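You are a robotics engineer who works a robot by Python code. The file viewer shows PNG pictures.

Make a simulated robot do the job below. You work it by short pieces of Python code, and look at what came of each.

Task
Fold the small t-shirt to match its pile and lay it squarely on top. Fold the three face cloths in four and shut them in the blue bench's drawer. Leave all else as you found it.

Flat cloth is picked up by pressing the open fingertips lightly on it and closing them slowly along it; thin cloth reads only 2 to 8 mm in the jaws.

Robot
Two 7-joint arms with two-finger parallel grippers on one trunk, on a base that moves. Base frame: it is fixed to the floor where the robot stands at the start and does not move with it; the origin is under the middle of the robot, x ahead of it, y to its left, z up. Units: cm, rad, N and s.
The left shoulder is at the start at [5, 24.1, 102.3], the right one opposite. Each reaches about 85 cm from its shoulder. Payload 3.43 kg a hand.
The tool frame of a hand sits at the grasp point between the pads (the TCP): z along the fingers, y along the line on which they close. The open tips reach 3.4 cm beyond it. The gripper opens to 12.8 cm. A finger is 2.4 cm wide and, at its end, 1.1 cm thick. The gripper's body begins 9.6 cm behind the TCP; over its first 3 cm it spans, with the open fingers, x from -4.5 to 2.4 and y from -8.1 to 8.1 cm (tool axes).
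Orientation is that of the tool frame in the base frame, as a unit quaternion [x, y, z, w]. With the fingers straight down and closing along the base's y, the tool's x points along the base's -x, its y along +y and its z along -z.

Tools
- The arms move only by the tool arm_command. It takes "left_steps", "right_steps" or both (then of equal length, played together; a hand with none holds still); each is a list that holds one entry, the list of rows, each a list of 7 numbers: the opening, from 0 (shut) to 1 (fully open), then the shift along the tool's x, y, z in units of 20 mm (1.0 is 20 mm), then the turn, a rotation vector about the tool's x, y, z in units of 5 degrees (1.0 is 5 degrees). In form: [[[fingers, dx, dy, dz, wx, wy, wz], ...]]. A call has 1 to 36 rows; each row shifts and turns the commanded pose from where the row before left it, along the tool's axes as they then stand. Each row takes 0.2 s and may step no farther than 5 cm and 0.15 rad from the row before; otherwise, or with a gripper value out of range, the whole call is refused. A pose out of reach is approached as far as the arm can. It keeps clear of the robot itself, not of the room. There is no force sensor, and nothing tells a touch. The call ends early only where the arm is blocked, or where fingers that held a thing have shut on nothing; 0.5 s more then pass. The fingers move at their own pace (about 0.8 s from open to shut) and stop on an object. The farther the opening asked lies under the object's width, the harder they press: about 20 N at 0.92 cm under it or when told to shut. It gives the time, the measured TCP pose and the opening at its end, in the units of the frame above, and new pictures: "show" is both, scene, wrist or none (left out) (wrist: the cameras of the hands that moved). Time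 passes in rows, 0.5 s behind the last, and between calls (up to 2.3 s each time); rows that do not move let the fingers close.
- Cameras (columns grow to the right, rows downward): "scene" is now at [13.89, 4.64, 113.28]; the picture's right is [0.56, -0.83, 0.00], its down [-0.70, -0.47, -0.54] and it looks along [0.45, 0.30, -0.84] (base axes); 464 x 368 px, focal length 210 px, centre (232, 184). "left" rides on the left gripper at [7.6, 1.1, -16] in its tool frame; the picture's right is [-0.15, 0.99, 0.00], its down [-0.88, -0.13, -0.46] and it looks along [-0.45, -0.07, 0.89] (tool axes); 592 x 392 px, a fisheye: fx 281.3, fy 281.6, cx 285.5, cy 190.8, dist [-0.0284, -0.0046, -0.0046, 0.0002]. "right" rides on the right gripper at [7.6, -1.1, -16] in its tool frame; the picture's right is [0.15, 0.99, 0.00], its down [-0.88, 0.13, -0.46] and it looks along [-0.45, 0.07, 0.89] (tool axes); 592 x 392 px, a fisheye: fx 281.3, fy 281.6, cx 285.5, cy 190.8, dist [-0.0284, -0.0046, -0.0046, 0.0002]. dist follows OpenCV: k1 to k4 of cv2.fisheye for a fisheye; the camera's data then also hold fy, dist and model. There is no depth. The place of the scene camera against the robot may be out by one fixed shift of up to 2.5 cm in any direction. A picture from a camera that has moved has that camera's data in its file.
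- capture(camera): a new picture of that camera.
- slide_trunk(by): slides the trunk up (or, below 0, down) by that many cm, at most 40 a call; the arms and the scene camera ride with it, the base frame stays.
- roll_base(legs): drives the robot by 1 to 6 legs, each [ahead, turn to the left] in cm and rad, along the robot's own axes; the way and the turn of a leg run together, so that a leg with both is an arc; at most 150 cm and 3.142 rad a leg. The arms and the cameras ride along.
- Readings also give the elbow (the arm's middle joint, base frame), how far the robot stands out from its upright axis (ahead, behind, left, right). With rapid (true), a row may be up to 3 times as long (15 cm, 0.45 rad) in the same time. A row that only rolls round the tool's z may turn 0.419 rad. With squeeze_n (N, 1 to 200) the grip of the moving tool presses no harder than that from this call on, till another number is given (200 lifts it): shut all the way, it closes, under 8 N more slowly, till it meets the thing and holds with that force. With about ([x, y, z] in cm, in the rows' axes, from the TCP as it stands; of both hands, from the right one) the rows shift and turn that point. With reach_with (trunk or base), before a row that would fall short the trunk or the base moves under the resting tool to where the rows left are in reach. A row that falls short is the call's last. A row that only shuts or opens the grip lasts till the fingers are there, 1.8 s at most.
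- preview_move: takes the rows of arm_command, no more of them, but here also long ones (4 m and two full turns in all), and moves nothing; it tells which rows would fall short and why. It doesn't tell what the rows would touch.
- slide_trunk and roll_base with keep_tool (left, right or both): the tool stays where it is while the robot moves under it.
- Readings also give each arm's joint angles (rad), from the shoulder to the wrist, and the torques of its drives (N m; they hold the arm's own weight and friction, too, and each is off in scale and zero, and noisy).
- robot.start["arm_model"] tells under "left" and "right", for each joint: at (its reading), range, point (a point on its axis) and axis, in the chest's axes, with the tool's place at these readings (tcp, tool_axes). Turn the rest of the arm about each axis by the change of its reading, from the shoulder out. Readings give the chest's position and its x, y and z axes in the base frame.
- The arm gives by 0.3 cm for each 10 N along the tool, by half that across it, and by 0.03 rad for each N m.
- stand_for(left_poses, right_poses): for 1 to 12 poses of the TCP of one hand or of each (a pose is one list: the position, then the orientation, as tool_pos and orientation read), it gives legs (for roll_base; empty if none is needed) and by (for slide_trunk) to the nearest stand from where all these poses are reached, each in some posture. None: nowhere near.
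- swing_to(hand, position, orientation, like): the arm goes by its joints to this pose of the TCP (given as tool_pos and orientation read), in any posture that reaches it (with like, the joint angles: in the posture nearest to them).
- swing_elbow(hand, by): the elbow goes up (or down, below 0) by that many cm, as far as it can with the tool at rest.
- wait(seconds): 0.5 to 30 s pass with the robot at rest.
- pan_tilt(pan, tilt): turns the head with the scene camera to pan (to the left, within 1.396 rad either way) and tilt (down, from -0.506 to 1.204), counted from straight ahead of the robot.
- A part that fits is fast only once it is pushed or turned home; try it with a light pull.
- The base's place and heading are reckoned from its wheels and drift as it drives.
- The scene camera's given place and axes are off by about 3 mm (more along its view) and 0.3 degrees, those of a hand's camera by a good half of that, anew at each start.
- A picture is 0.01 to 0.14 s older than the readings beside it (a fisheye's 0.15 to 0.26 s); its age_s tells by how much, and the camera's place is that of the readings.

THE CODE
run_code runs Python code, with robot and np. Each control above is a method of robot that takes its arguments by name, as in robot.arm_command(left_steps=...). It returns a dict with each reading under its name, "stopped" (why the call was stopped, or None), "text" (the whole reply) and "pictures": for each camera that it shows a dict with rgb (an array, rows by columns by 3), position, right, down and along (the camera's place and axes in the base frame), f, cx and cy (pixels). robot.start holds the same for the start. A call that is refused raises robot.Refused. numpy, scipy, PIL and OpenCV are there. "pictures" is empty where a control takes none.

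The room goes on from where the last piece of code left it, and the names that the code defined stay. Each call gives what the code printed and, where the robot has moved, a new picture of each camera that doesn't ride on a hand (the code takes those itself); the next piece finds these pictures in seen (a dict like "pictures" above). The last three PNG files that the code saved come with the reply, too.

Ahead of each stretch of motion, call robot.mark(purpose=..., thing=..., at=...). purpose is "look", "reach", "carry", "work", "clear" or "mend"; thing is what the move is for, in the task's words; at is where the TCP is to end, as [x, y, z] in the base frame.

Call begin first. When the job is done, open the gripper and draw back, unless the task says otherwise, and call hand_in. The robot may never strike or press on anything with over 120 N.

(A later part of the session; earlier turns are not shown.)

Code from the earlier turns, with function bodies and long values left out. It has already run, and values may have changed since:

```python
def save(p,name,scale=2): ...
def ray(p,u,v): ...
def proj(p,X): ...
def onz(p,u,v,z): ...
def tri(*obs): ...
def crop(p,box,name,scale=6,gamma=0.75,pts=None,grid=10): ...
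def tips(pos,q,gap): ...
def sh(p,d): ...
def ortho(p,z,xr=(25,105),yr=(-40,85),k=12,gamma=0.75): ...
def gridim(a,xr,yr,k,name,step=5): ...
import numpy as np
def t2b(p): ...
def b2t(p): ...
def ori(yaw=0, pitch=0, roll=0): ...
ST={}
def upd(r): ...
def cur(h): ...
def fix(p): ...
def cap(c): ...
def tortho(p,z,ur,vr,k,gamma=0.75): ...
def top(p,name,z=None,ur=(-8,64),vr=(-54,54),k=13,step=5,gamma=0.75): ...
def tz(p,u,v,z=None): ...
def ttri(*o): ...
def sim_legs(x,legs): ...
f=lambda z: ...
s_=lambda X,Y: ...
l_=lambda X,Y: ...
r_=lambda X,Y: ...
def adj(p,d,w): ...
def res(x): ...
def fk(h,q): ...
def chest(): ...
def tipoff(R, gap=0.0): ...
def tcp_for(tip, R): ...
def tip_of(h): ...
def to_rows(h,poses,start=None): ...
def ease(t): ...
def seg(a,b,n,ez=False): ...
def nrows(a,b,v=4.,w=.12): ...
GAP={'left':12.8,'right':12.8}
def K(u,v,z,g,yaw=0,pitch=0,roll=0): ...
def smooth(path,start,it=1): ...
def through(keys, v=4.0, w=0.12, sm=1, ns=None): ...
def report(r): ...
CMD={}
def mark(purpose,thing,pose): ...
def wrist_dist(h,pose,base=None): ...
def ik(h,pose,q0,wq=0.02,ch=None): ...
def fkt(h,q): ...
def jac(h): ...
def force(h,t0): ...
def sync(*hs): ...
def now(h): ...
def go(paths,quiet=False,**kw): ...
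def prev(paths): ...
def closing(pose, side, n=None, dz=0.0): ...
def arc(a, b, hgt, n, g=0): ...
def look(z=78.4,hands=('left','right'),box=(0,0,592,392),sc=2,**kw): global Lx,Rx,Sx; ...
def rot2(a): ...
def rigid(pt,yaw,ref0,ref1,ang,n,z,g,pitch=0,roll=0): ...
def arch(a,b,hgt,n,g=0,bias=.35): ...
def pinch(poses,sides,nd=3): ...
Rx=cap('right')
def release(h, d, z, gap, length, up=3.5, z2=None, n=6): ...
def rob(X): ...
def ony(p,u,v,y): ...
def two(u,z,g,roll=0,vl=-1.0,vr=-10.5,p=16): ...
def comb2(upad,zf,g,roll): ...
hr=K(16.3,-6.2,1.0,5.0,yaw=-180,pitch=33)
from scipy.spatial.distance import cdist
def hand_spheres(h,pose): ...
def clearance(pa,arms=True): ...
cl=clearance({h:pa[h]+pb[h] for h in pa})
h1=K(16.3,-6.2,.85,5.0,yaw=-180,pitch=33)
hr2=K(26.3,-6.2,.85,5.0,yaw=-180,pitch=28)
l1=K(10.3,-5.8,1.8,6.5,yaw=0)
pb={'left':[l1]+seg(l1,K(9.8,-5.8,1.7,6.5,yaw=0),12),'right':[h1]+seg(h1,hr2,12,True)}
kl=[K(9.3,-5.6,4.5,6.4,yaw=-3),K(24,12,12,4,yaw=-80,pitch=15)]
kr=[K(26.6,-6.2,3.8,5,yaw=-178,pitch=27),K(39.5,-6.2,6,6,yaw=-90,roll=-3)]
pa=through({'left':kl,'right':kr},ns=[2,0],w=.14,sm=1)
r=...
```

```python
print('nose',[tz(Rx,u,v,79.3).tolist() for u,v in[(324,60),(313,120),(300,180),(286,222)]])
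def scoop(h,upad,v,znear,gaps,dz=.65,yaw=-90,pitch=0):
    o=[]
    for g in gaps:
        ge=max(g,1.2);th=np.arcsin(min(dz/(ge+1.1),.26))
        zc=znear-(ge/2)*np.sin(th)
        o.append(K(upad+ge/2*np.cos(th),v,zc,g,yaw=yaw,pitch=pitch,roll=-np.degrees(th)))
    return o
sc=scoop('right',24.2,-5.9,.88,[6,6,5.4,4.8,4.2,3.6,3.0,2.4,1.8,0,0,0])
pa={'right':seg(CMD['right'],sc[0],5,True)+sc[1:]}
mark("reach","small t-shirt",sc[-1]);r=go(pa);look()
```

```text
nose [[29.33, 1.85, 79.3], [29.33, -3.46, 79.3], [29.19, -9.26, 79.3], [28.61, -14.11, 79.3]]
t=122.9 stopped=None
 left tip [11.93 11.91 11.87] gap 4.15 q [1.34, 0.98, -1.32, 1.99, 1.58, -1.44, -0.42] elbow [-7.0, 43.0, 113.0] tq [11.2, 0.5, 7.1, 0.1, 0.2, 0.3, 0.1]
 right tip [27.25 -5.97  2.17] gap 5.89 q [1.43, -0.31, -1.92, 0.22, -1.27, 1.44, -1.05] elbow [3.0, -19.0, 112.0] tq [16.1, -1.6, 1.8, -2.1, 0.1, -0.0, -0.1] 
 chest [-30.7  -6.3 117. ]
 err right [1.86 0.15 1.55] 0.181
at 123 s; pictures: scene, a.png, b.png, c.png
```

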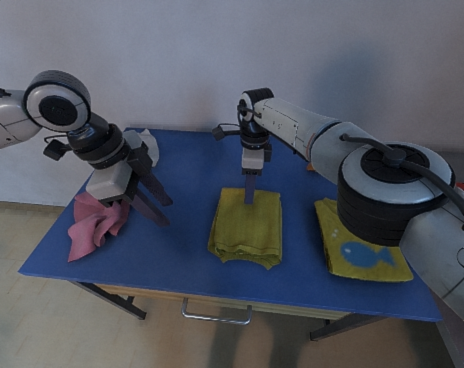

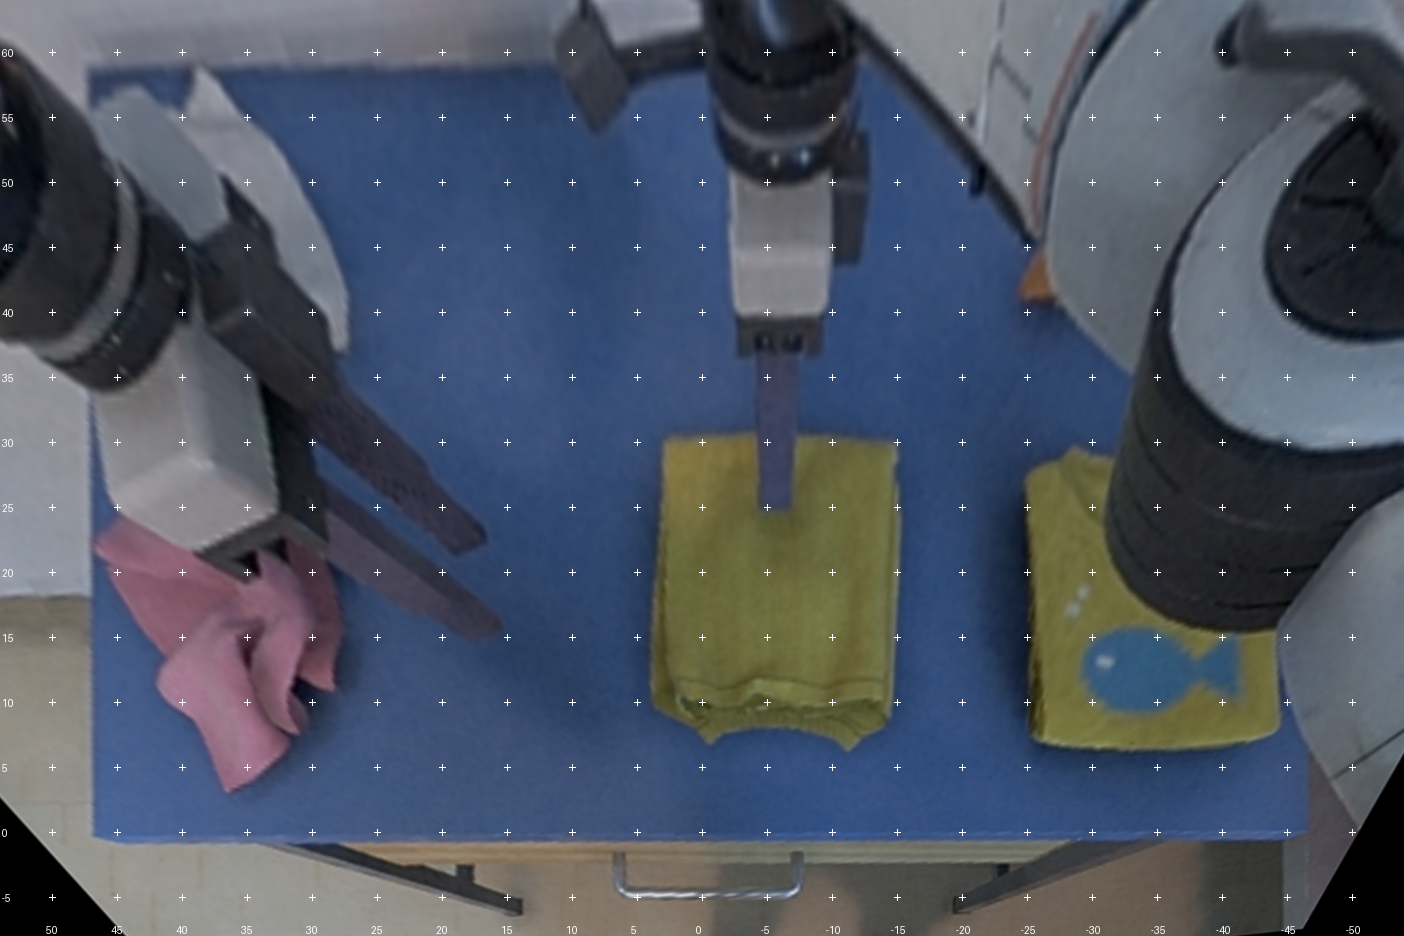

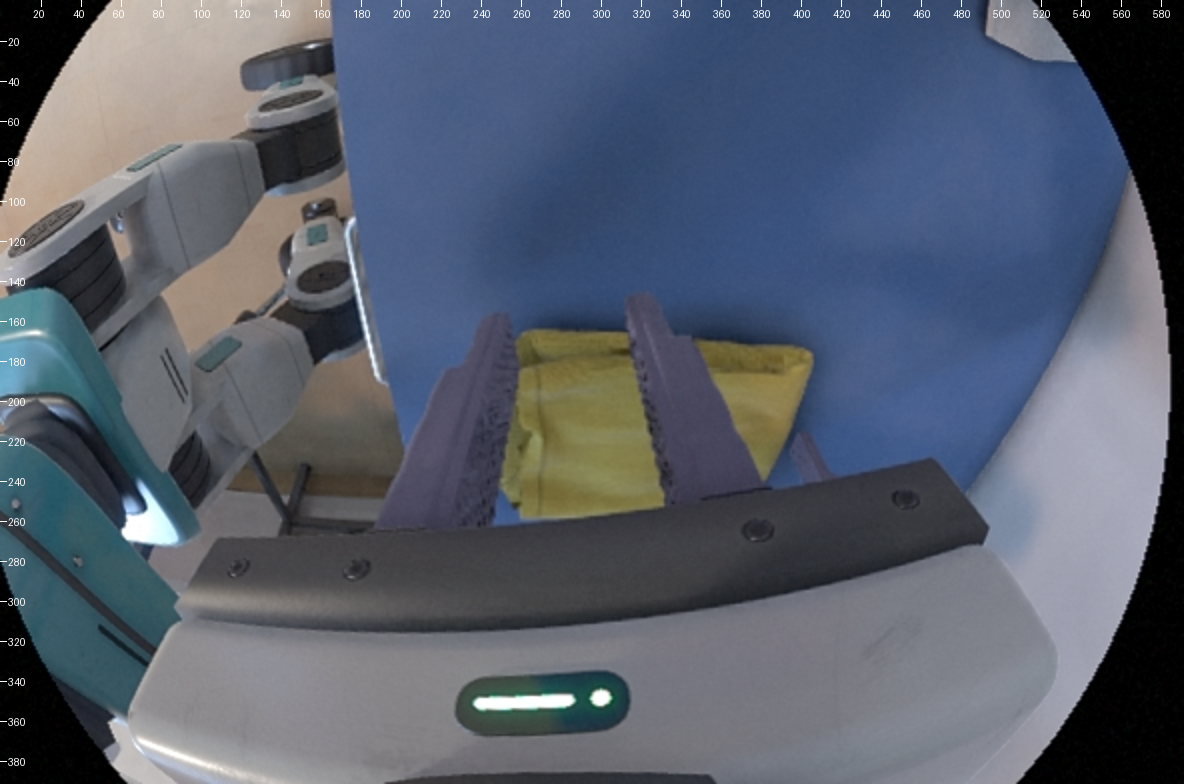

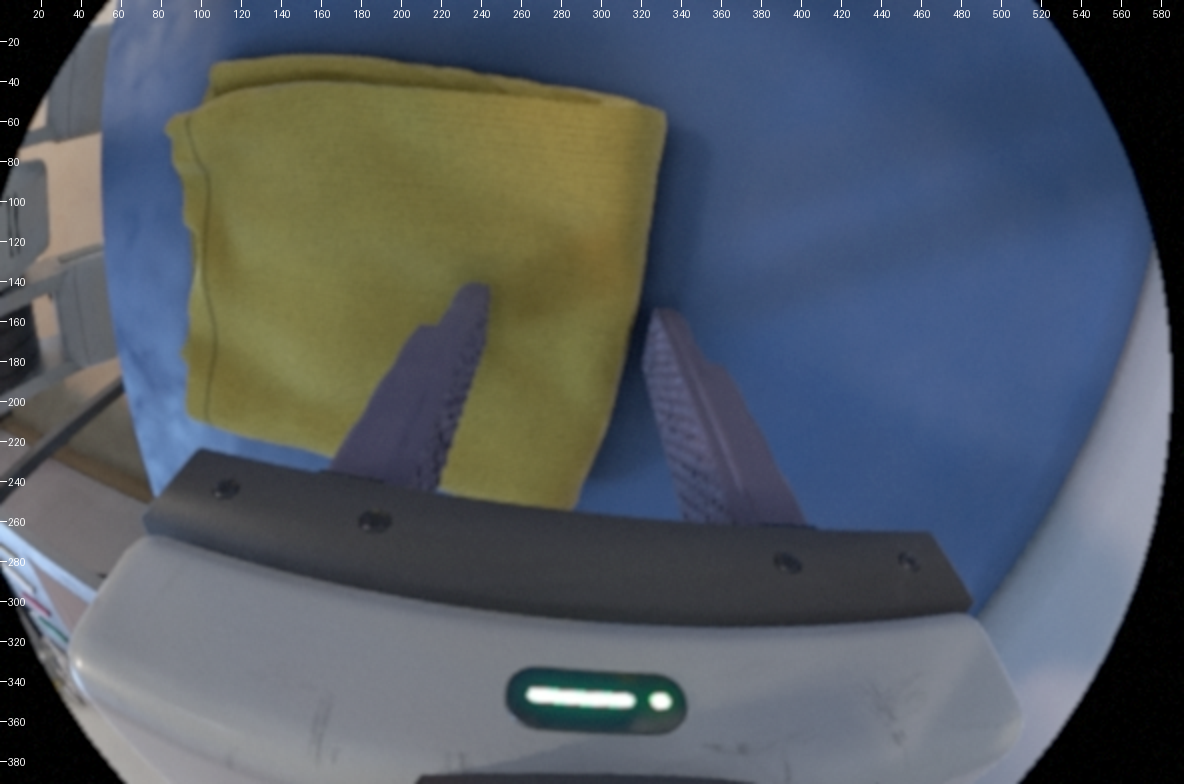

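```python
print(r['text'][:500])
lib5=r'''
def go(paths,quiet=False,**kw):
    n=len(next(iter(paths.values())));r=None;bad=False
    for i in range(0,n,36):
        a={h+'_steps':[to_rows(h,paths[h][i:i+36],CMD[h][:2])] for h in paths}
        r=upd(robot.arm_command(**a,**kw))
        for h in paths:CMD[h]=paths[h][min(i+35,n-1)];GAP[h]=CMD[h][2]
        bad=bool(r['stopped']) or 'short' in r['text'] or any(np.linalg.norm(cur(h)[0]-CMD[h][0])>1.2 for h in paths)
        if bad:break
    if not quiet or bad:
        report(r)
        for h in paths:print(' err',h,(cur(h)[0]-paths[h][-1][0]).round(2),round(float((cur(h)[1].inv()*paths[h][-1][1]).magnitude()),3))
    if bad:
        print('!!!',r['text'][:400]);sync(*paths);raise RuntimeError('move did not finish')
    return r
def ok(pa):
    return 'every row' in prev(pa)['text']
'''
open('lib5.py','w').write(lib5);exec(lib5)
mark("reach","small t-shirt",sc[-1])
r=upd(robot.roll_base(legs=[[4.8,0]],keep_tool='right'));GAP['right']=6;sync();report(r)
Rx=cap('right');print('nose',[tz(Rx,u,v,79.3).tolist() for u,v in[(332,62),(325,120),(313,180)]])
pa={'right':seg(CMD['right'],sc[0],3,True)+sc[1:]}
print(ok(pa));crop(Rx,(0,0,592,392),'c.png',2,grid=20)
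```

```text
t: 122.9
left_tool_pos: [50.55, 38.82, 93.24]
left_orientation: [0.593, 0.795, -0.08, 0.104]
left_finger_gap: 4.15
left_joint angles: [1.335, 0.977, -1.318, 1.986, 1.583, -1.435, -0.419]
left_joint torques: [11.16, 0.51, 7.08, 0.09, 0.16, 0.28, 0.08]
left_elbow: [28.0, 66.2, 113.1]
right_tool_pos: [68.35, 22.01, 83.36]
right_orientation: [0.665, 0.746, -0.031, -0.027]
right_finger_gap: 5.89
right_joint angles: [1.428, -0.307, -1.915, 0.215, -1.267, 1.445, -1.052]
right_joint torques: [16.06, -1.
t=124.9 stopped=None
 left tip [16.65 12.   11.89] gap 4.15 q [1.33, 0.98, -1.32, 1.98, 1.58, -1.43, -0.42] elbow [-3.0, 43.0, 113.0] tq [11.0, 0.4, 7.0, 0.4, 0.0, 0.4, 0.1]
 right tip [27.08 -5.94  2.21] gap 5.89 q [1.48, -0.02, -1.83, 0.89, -1.41, 1.37, -0.68] elbow [10.0, -28.0, 114.0] tq [15.8, 0.1, 5.8, -0.9, 0.2, -0.0, -0.1] 
 chest [-26.1  -6.2 117.3]
nose [[29.17, 1.92, 79.3], [29.43, -2.35, 79.3], [29.44, -7.2, 79.3]]
every row is in reach
True
at 125 s; pictures: scene, c.png
```

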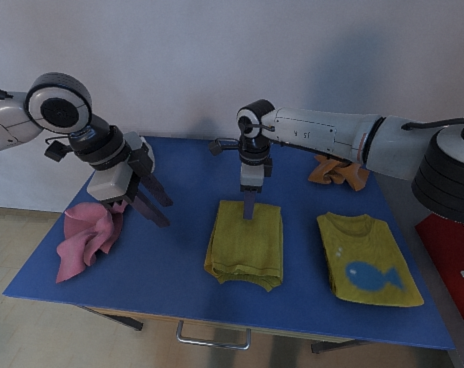

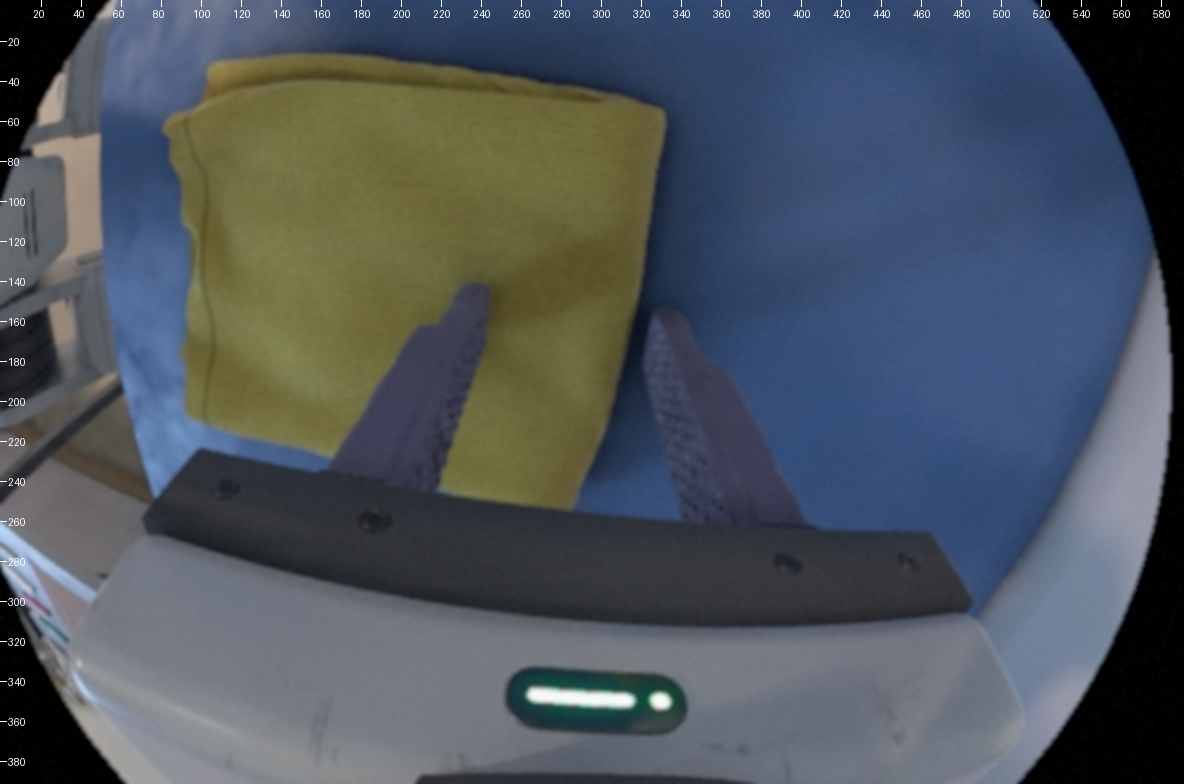

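```python
r=go(pa);look()
```

```text
t=127.7 stopped=None
 left tip [16.65 11.98 11.9 ] gap 4.15 q [1.33, 0.98, -1.32, 1.98, 1.58, -1.43, -0.42] elbow [-3.0, 43.0, 113.0] tq [10.8, 0.6, 7.0, 0.1, 0.1, 0.4, 0.0]
 right tip [24.88 -5.95  0.95] gap 0.82 q [1.41, -0.13, -1.79, 0.59, -1.32, 1.52, -0.85] elbow [9.0, -24.0, 112.0] tq [12.6, -1.8, 3.0, -0.9, 0.2, -0.3, 0.0] 
 chest [-26.1  -6.2 117.3]
 err right [ 0.1  -0.02  0.23] 0.006
at 128 s; pictures: scene, a.png, b.png, c.png
```

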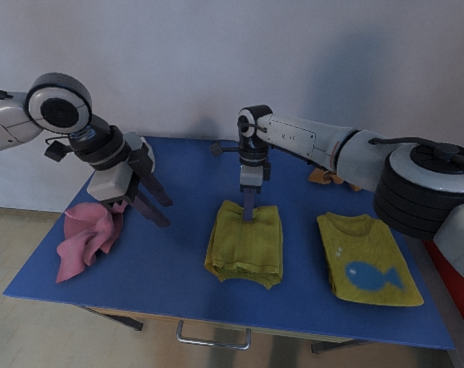

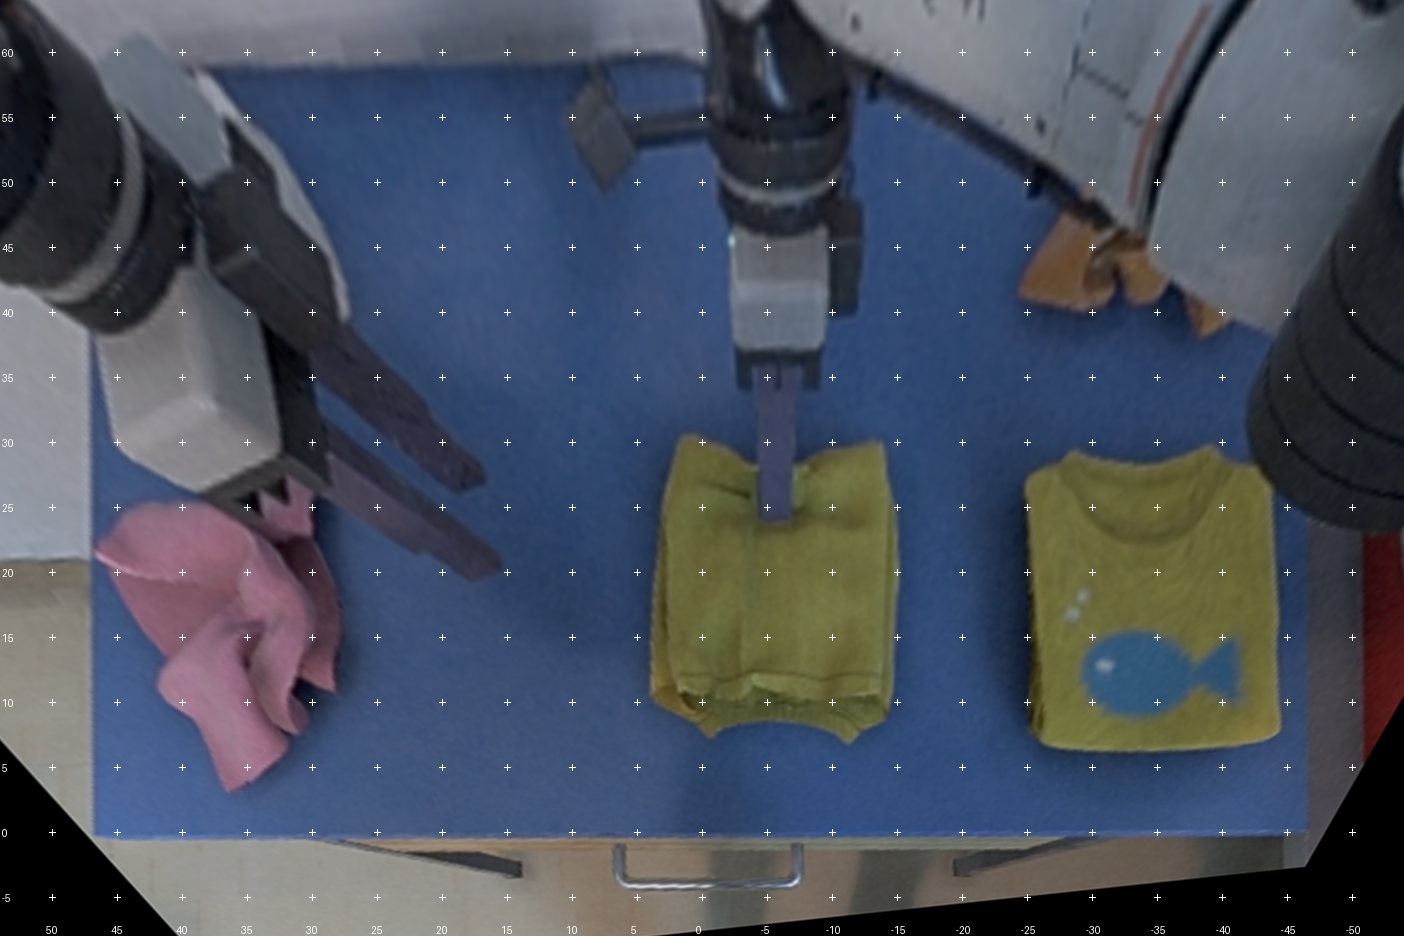

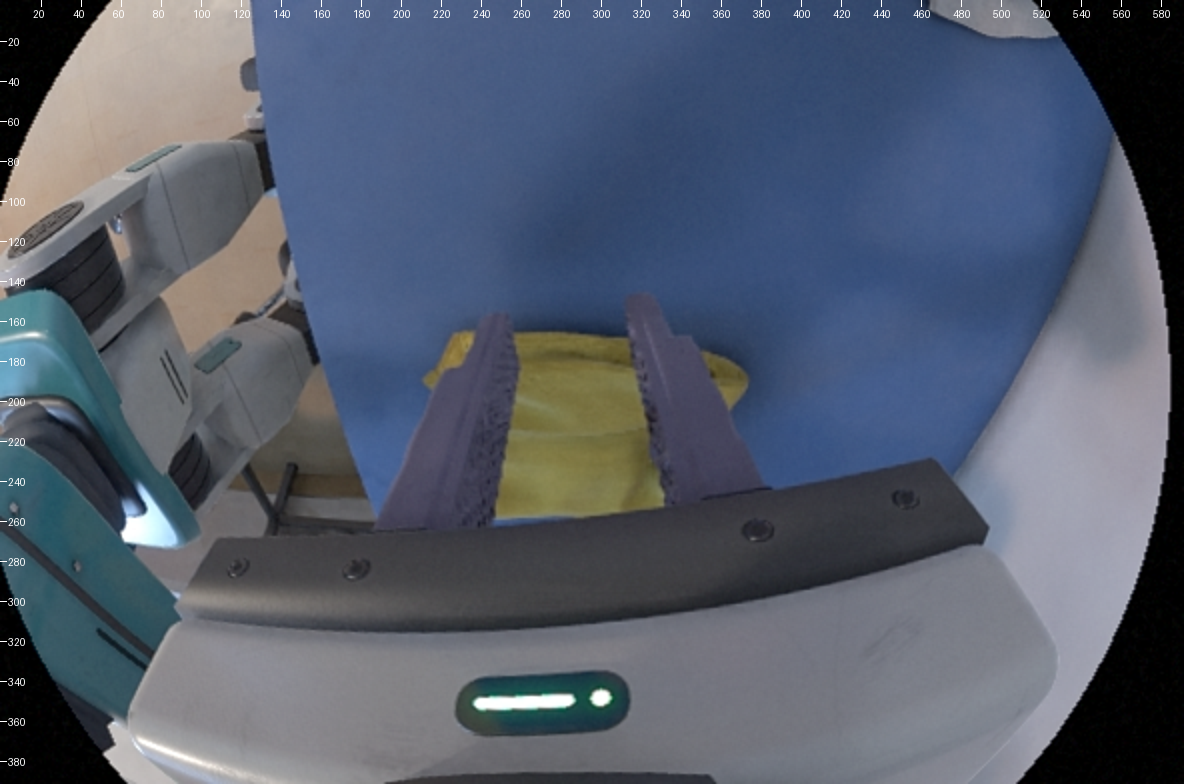

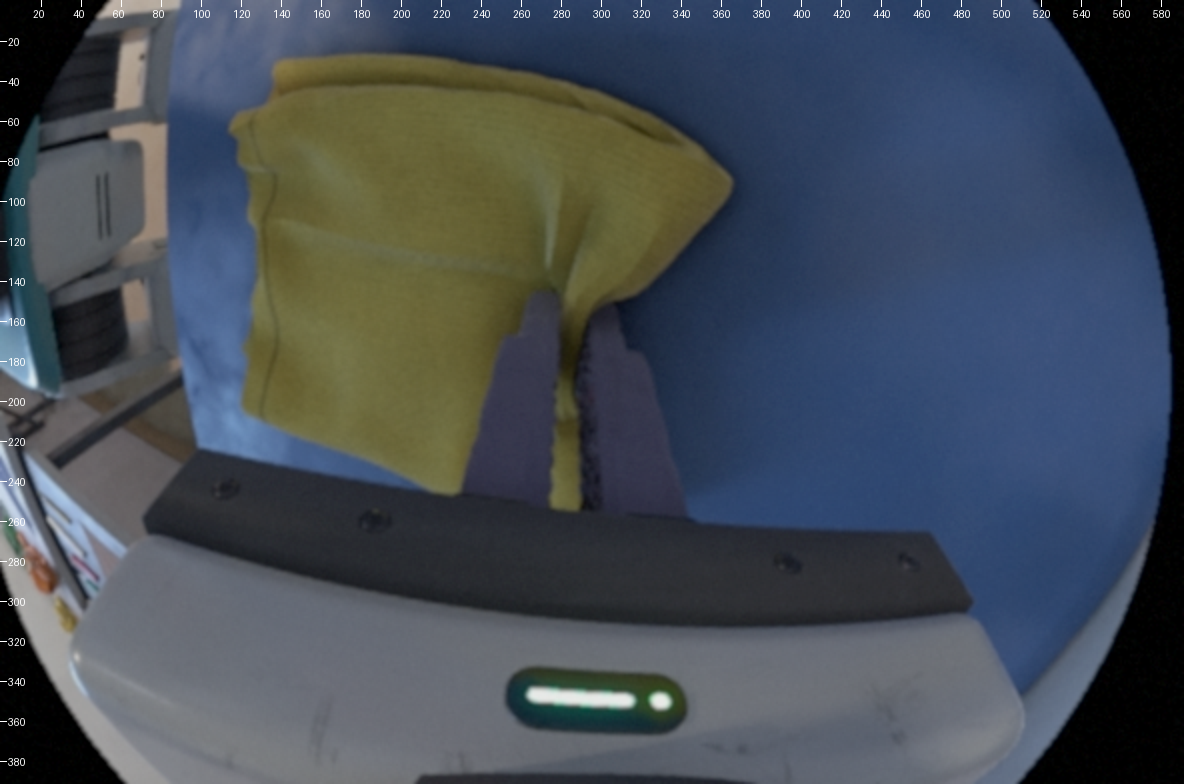

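```python
ks=[K(23.5,-5.9,5,0,yaw=-90,roll=-10),K(20,-6,13,0,yaw=-90,roll=-3),K(19.5,-7,21,0,yaw=-90),K(21,-12,25.5,0,yaw=-90)]
pa=through({'right':ks},v=2.2,sm=2)
if ok(pa):
    mark("carry","small t-shirt",K(10,-33,6,0,yaw=-90));r=go(pa)
    Sx=cap('scene');Lx=cap('left');Rx=cap('right')
    crop(Sx,(150,60,450,320),'a.png',4);crop(Lx,(0,0,592,392),'b.png',2,grid=20);crop(Rx,(0,0,592,392),'c.png',2,grid=20)
```

```text
every row is in reach
t=131.5 stopped=None
 left tip [16.68 12.   11.86] gap 4.15 q [1.33, 0.98, -1.32, 1.98, 1.58, -1.43, -0.42] elbow [-3.0, 43.0, 113.0] tq [11.2, 0.4, 7.0, -0.1, 0.1, 0.3, 0.0]
 right tip [ 20.95 -11.92  25.54] gap 0.76 q [1.91, 0.34, -1.63, 1.49, -1.25, 1.65, -0.41] elbow [7.0, -38.0, 127.0] tq [13.7, 0.5, 6.9, -2.3, -0.1, 0.0, -0.0] 
 chest [-26.   -6.2 117.4]
 err right [-0.04  0.08  0.04] 0.007
at 133 s; pictures: scene, a.png, b.png, c.png
```

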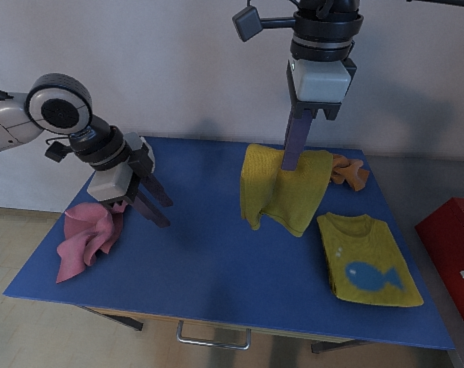

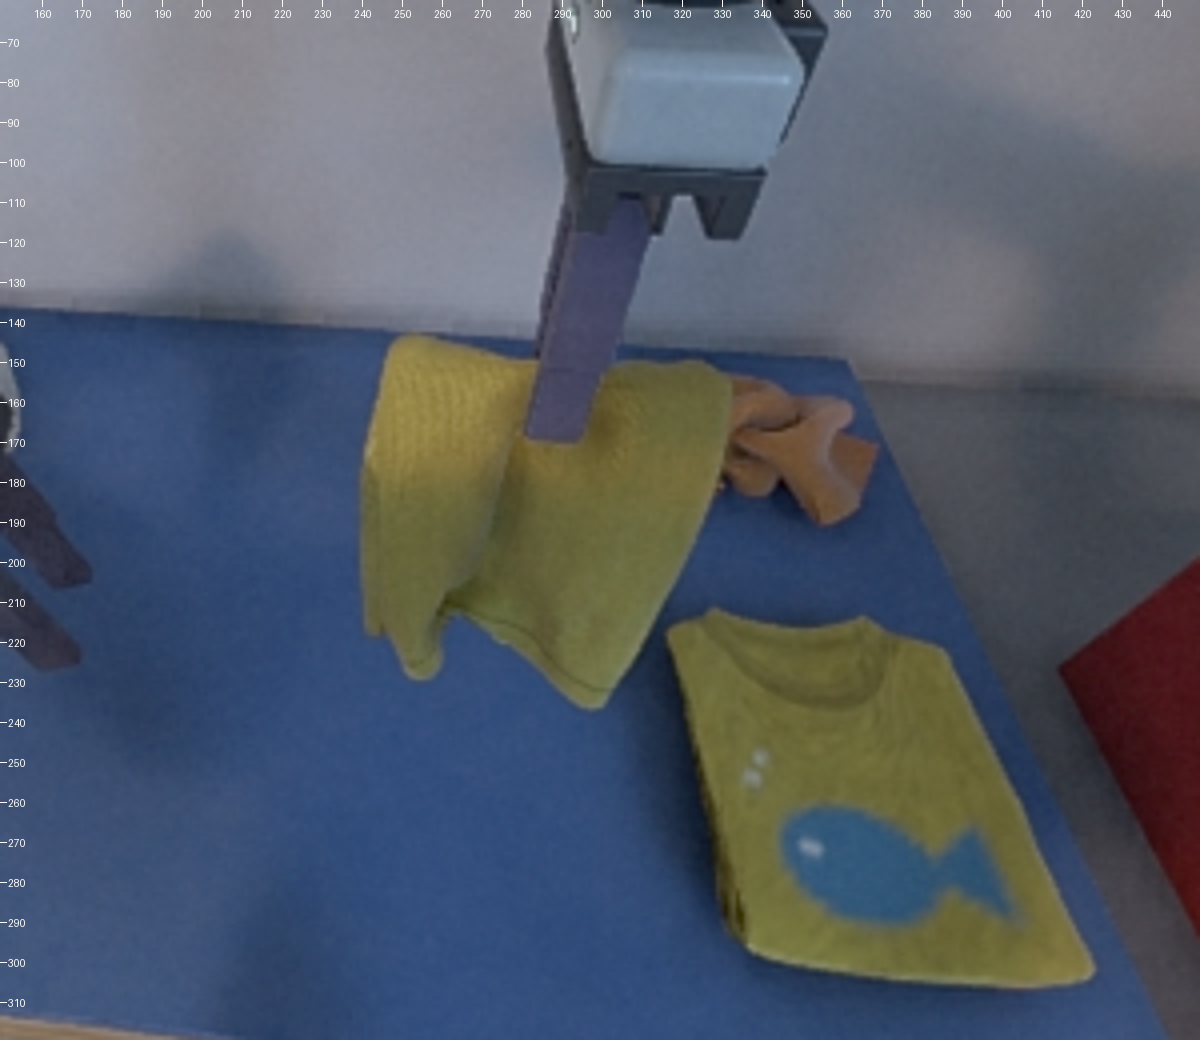

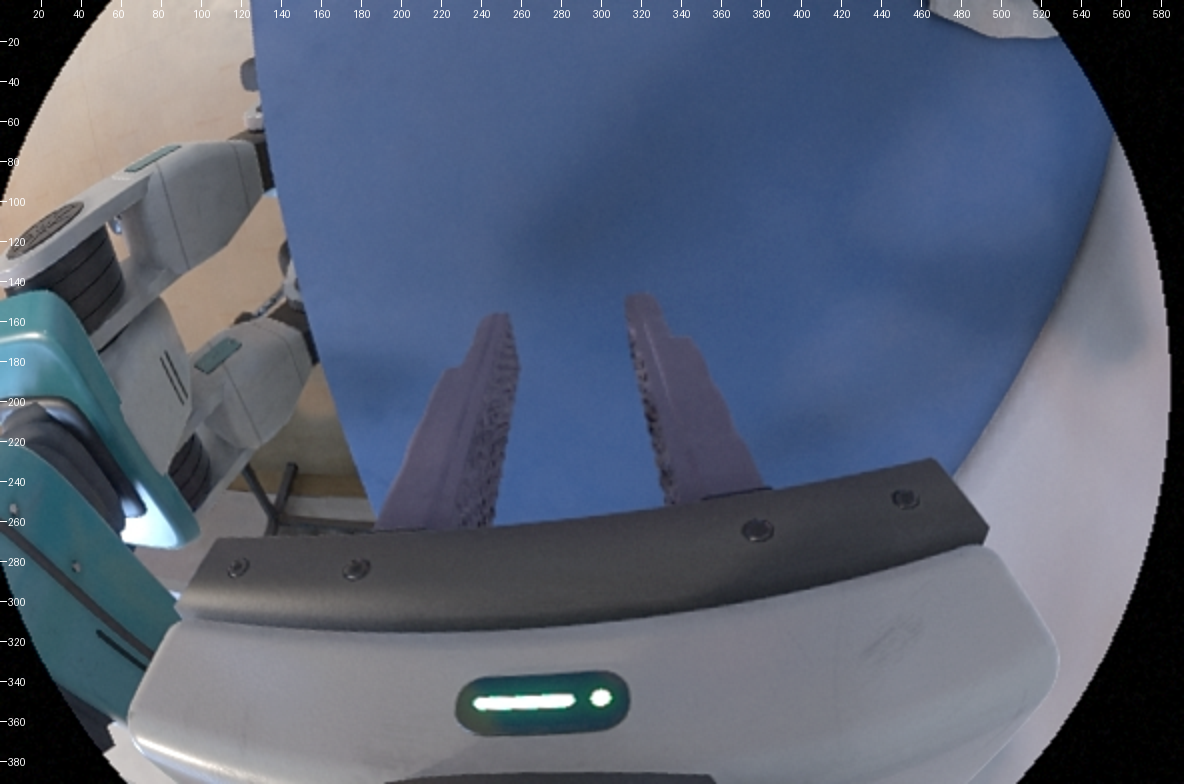

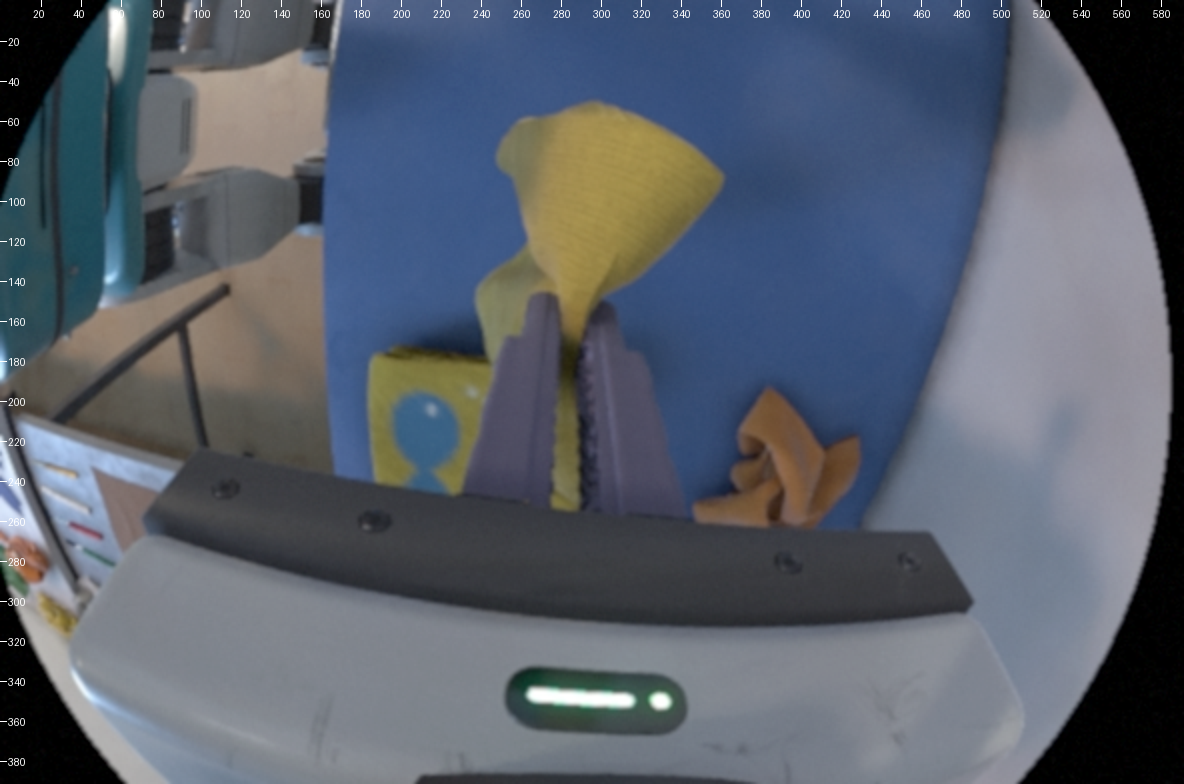

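```python
mark("carry","small t-shirt",K(20,-33,26,0,yaw=-90,roll=35))
r=upd(robot.roll_base(legs=[[-11,0]]));sync();report(r)
kl=[K(18,-2,9.5,12.8,yaw=-90,pitch=62)];kr=[K(22,-33.0,27,0,yaw=-90,roll=38)]
pa=through({'left':kl,'right':kr},v=2.0,w=.09,sm=0)
pa['right']=seg(CMD['right'],kr[0],len(pa['left']),True)
print(clearance(pa))
def side(name='b.png'):
    global Lx
    Lx=cap('left');im=crop(Lx,(165,70,425,275),name,5,gamma=.65);im=im.rotate(180);im.save(name)
if ok(pa):
    r=go(pa);Sx=cap('scene');Rx=cap('right');side()
    crop(Sx,(200,60,464,320),'a.png',4);crop(Rx,(0,0,592,392),'c.png',2,grid=20)
```

```text
t=134.6 stopped=None
 left tip [ 5.77 11.95 11.88] gap 4.15 q [1.33, 0.98, -1.32, 1.98, 1.58, -1.43, -0.42] elbow [-14.0, 43.0, 113.0] tq [11.3, 0.4, 6.9, 0.4, 0.1, 0.4, 0.0]
 right tip [ 10.07 -11.98  25.49] gap 0.76 q [1.92, 0.34, -1.63, 1.5, -1.26, 1.65, -0.4] elbow [-4.0, -39.0, 127.0] tq [13.6, 0.8, 7.3, -2.1, -0.1, -0.3, -0.0] 
 chest [-36.9  -6.2 117.4]
[18.2 20.1 22.3 24.4 26.6 28.5 30.1 31.5 32.4 33.  33.4 33.5]
every row is in reach
t=139.2 stopped=None
 left tip [18.07 -1.9   9.46] gap 12.79 q [0.98, 0.59, -1.06, 1.18, 2.12, -1.13, -1.38] elbow [-9.0, 34.0, 103.0] tq [14.9, 0.7, 6.2, 2.4, 0.9, 0.3, 0.1]
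 right tip [ 22.09 -33.02  26.93] gap 0.70 q [1.92, 1.0, -1.73, 1.91, -1.88, 1.25, -0.6] elbow [-14.0, -55.0, 123.0] tq [10.8, -1.9, 8.0, -1.9, -0.6, -0.7, -0.0] 
 chest [-37.   -6.2 117.4]
 err left [ 0.06  0.11 -0.04] 0.002
 err right [ 0.1   0.   -0.06] 0.005
at 140 s; pictures: scene, b.png, a.png, c.png
```

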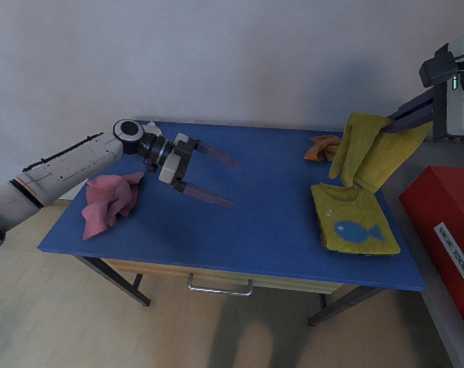

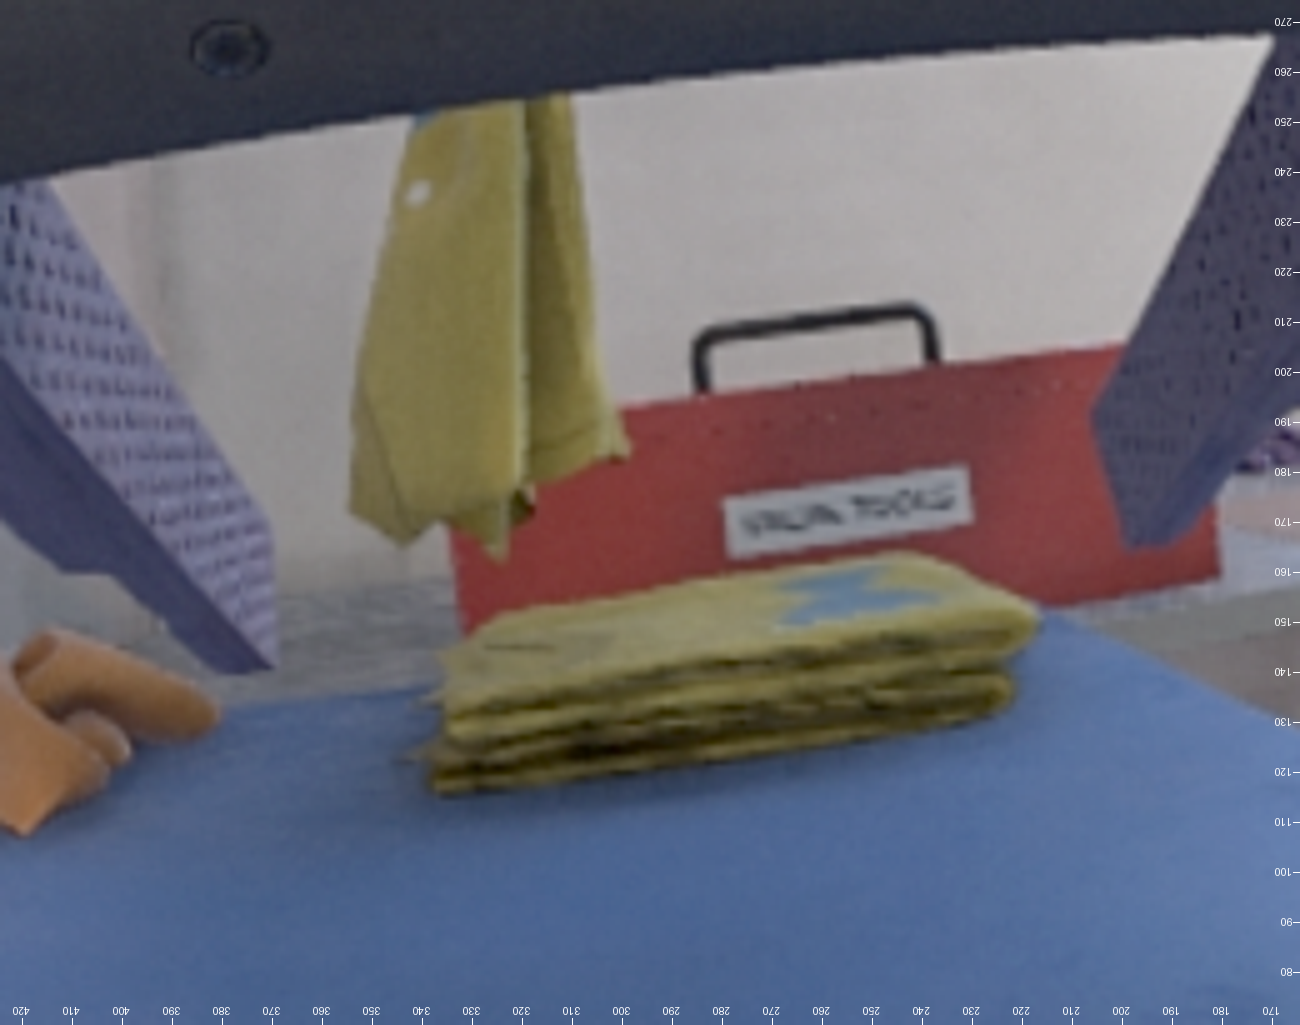

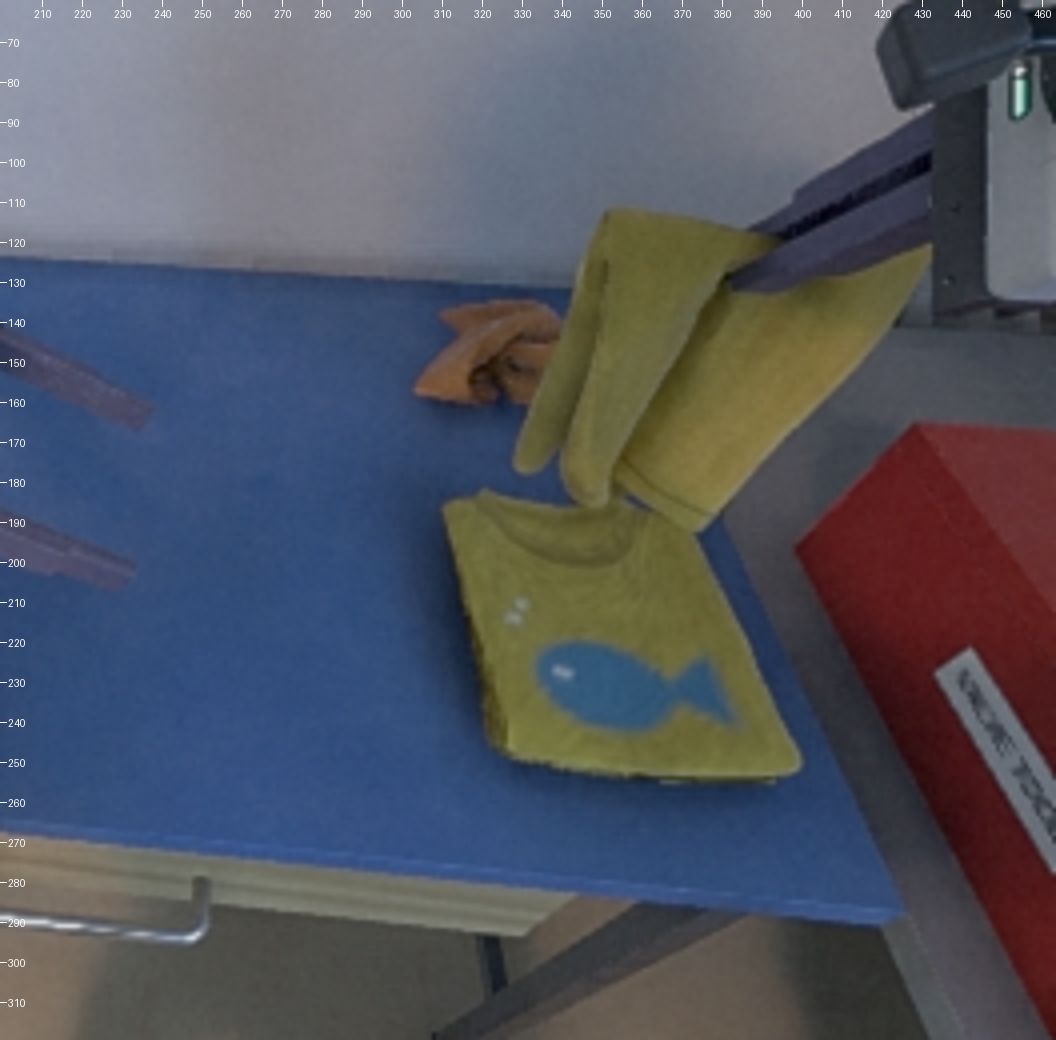

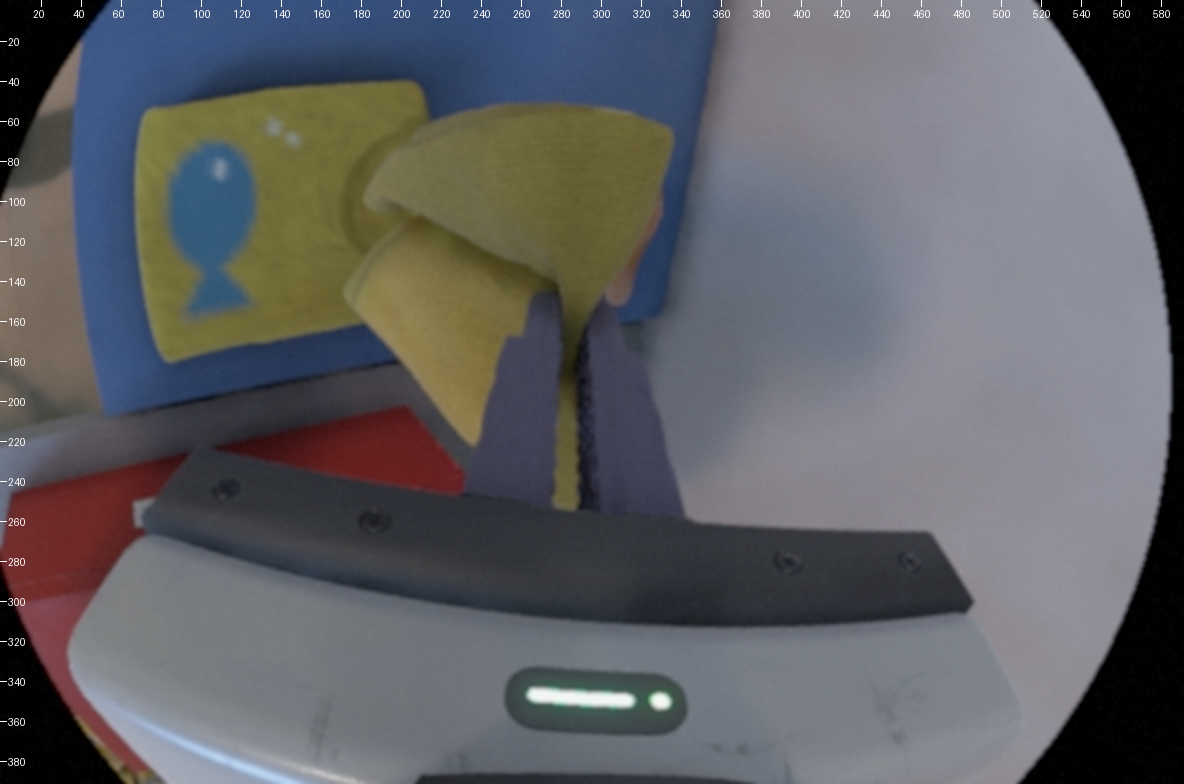

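```python
kl=[K(16,9,9.5,8,yaw=-90,pitch=45)]*5
kr=[K(31,-8.5,23.5,0,yaw=-90,roll=25),K(29,-8.5,18.5,0,yaw=-90,roll=25),K(22,-8.5,13.5,0,yaw=-90,roll=35),K(15,-8.5,7.5,0,yaw=-90,roll=42),K(10.5,-8.5,3.6,0,yaw=-90,roll=45)]
pa=through({'left':kl,'right':kr},v=2.0,w=.09,sm=2)
print(clearance(pa))
if ok(pa):
    mark("mend","small t-shirt",kr[-1]);r=go(pa);look()
```

```text
[32.4 31.4 30.3 29.3 28.4 27.4 26.5 25.7 24.8 24.1 23.4 22.7 22.1 21.3
 20.3 19.2 18.2 17.3 16.5 15.7 15.1 14.5 14.1 13.9 14.1 14.4 14.4 14.6
 14.9 15.3 15.9]
every row is in reach
t=146.8 stopped=None
 left tip [16.14  9.12  9.45] gap 8.03 q [1.09, 0.82, -1.13, 1.34, 1.98, -1.26, -1.25] elbow [-12.0, 39.0, 108.0] tq [13.2, 1.6, 7.0, 1.4, 0.7, 0.3, 0.0]
 right tip [10.5  -8.47  3.56] gap 0.70 q [1.5, 0.19, -2.1, 2.01, -2.62, 1.48, 0.56] elbow [-1.0, -34.0, 114.0] tq [11.3, 0.4, 6.2, 0.4, -0.6, 0.2, -0.1] 
 chest [-37.   -6.2 117.4]
 err left [ 0.12  0.14 -0.05] 0.007
 err right [ 0.    0.03 -0.03] 0.003
at 150 s; pictures: scene, a.png, b.png, c.png
```

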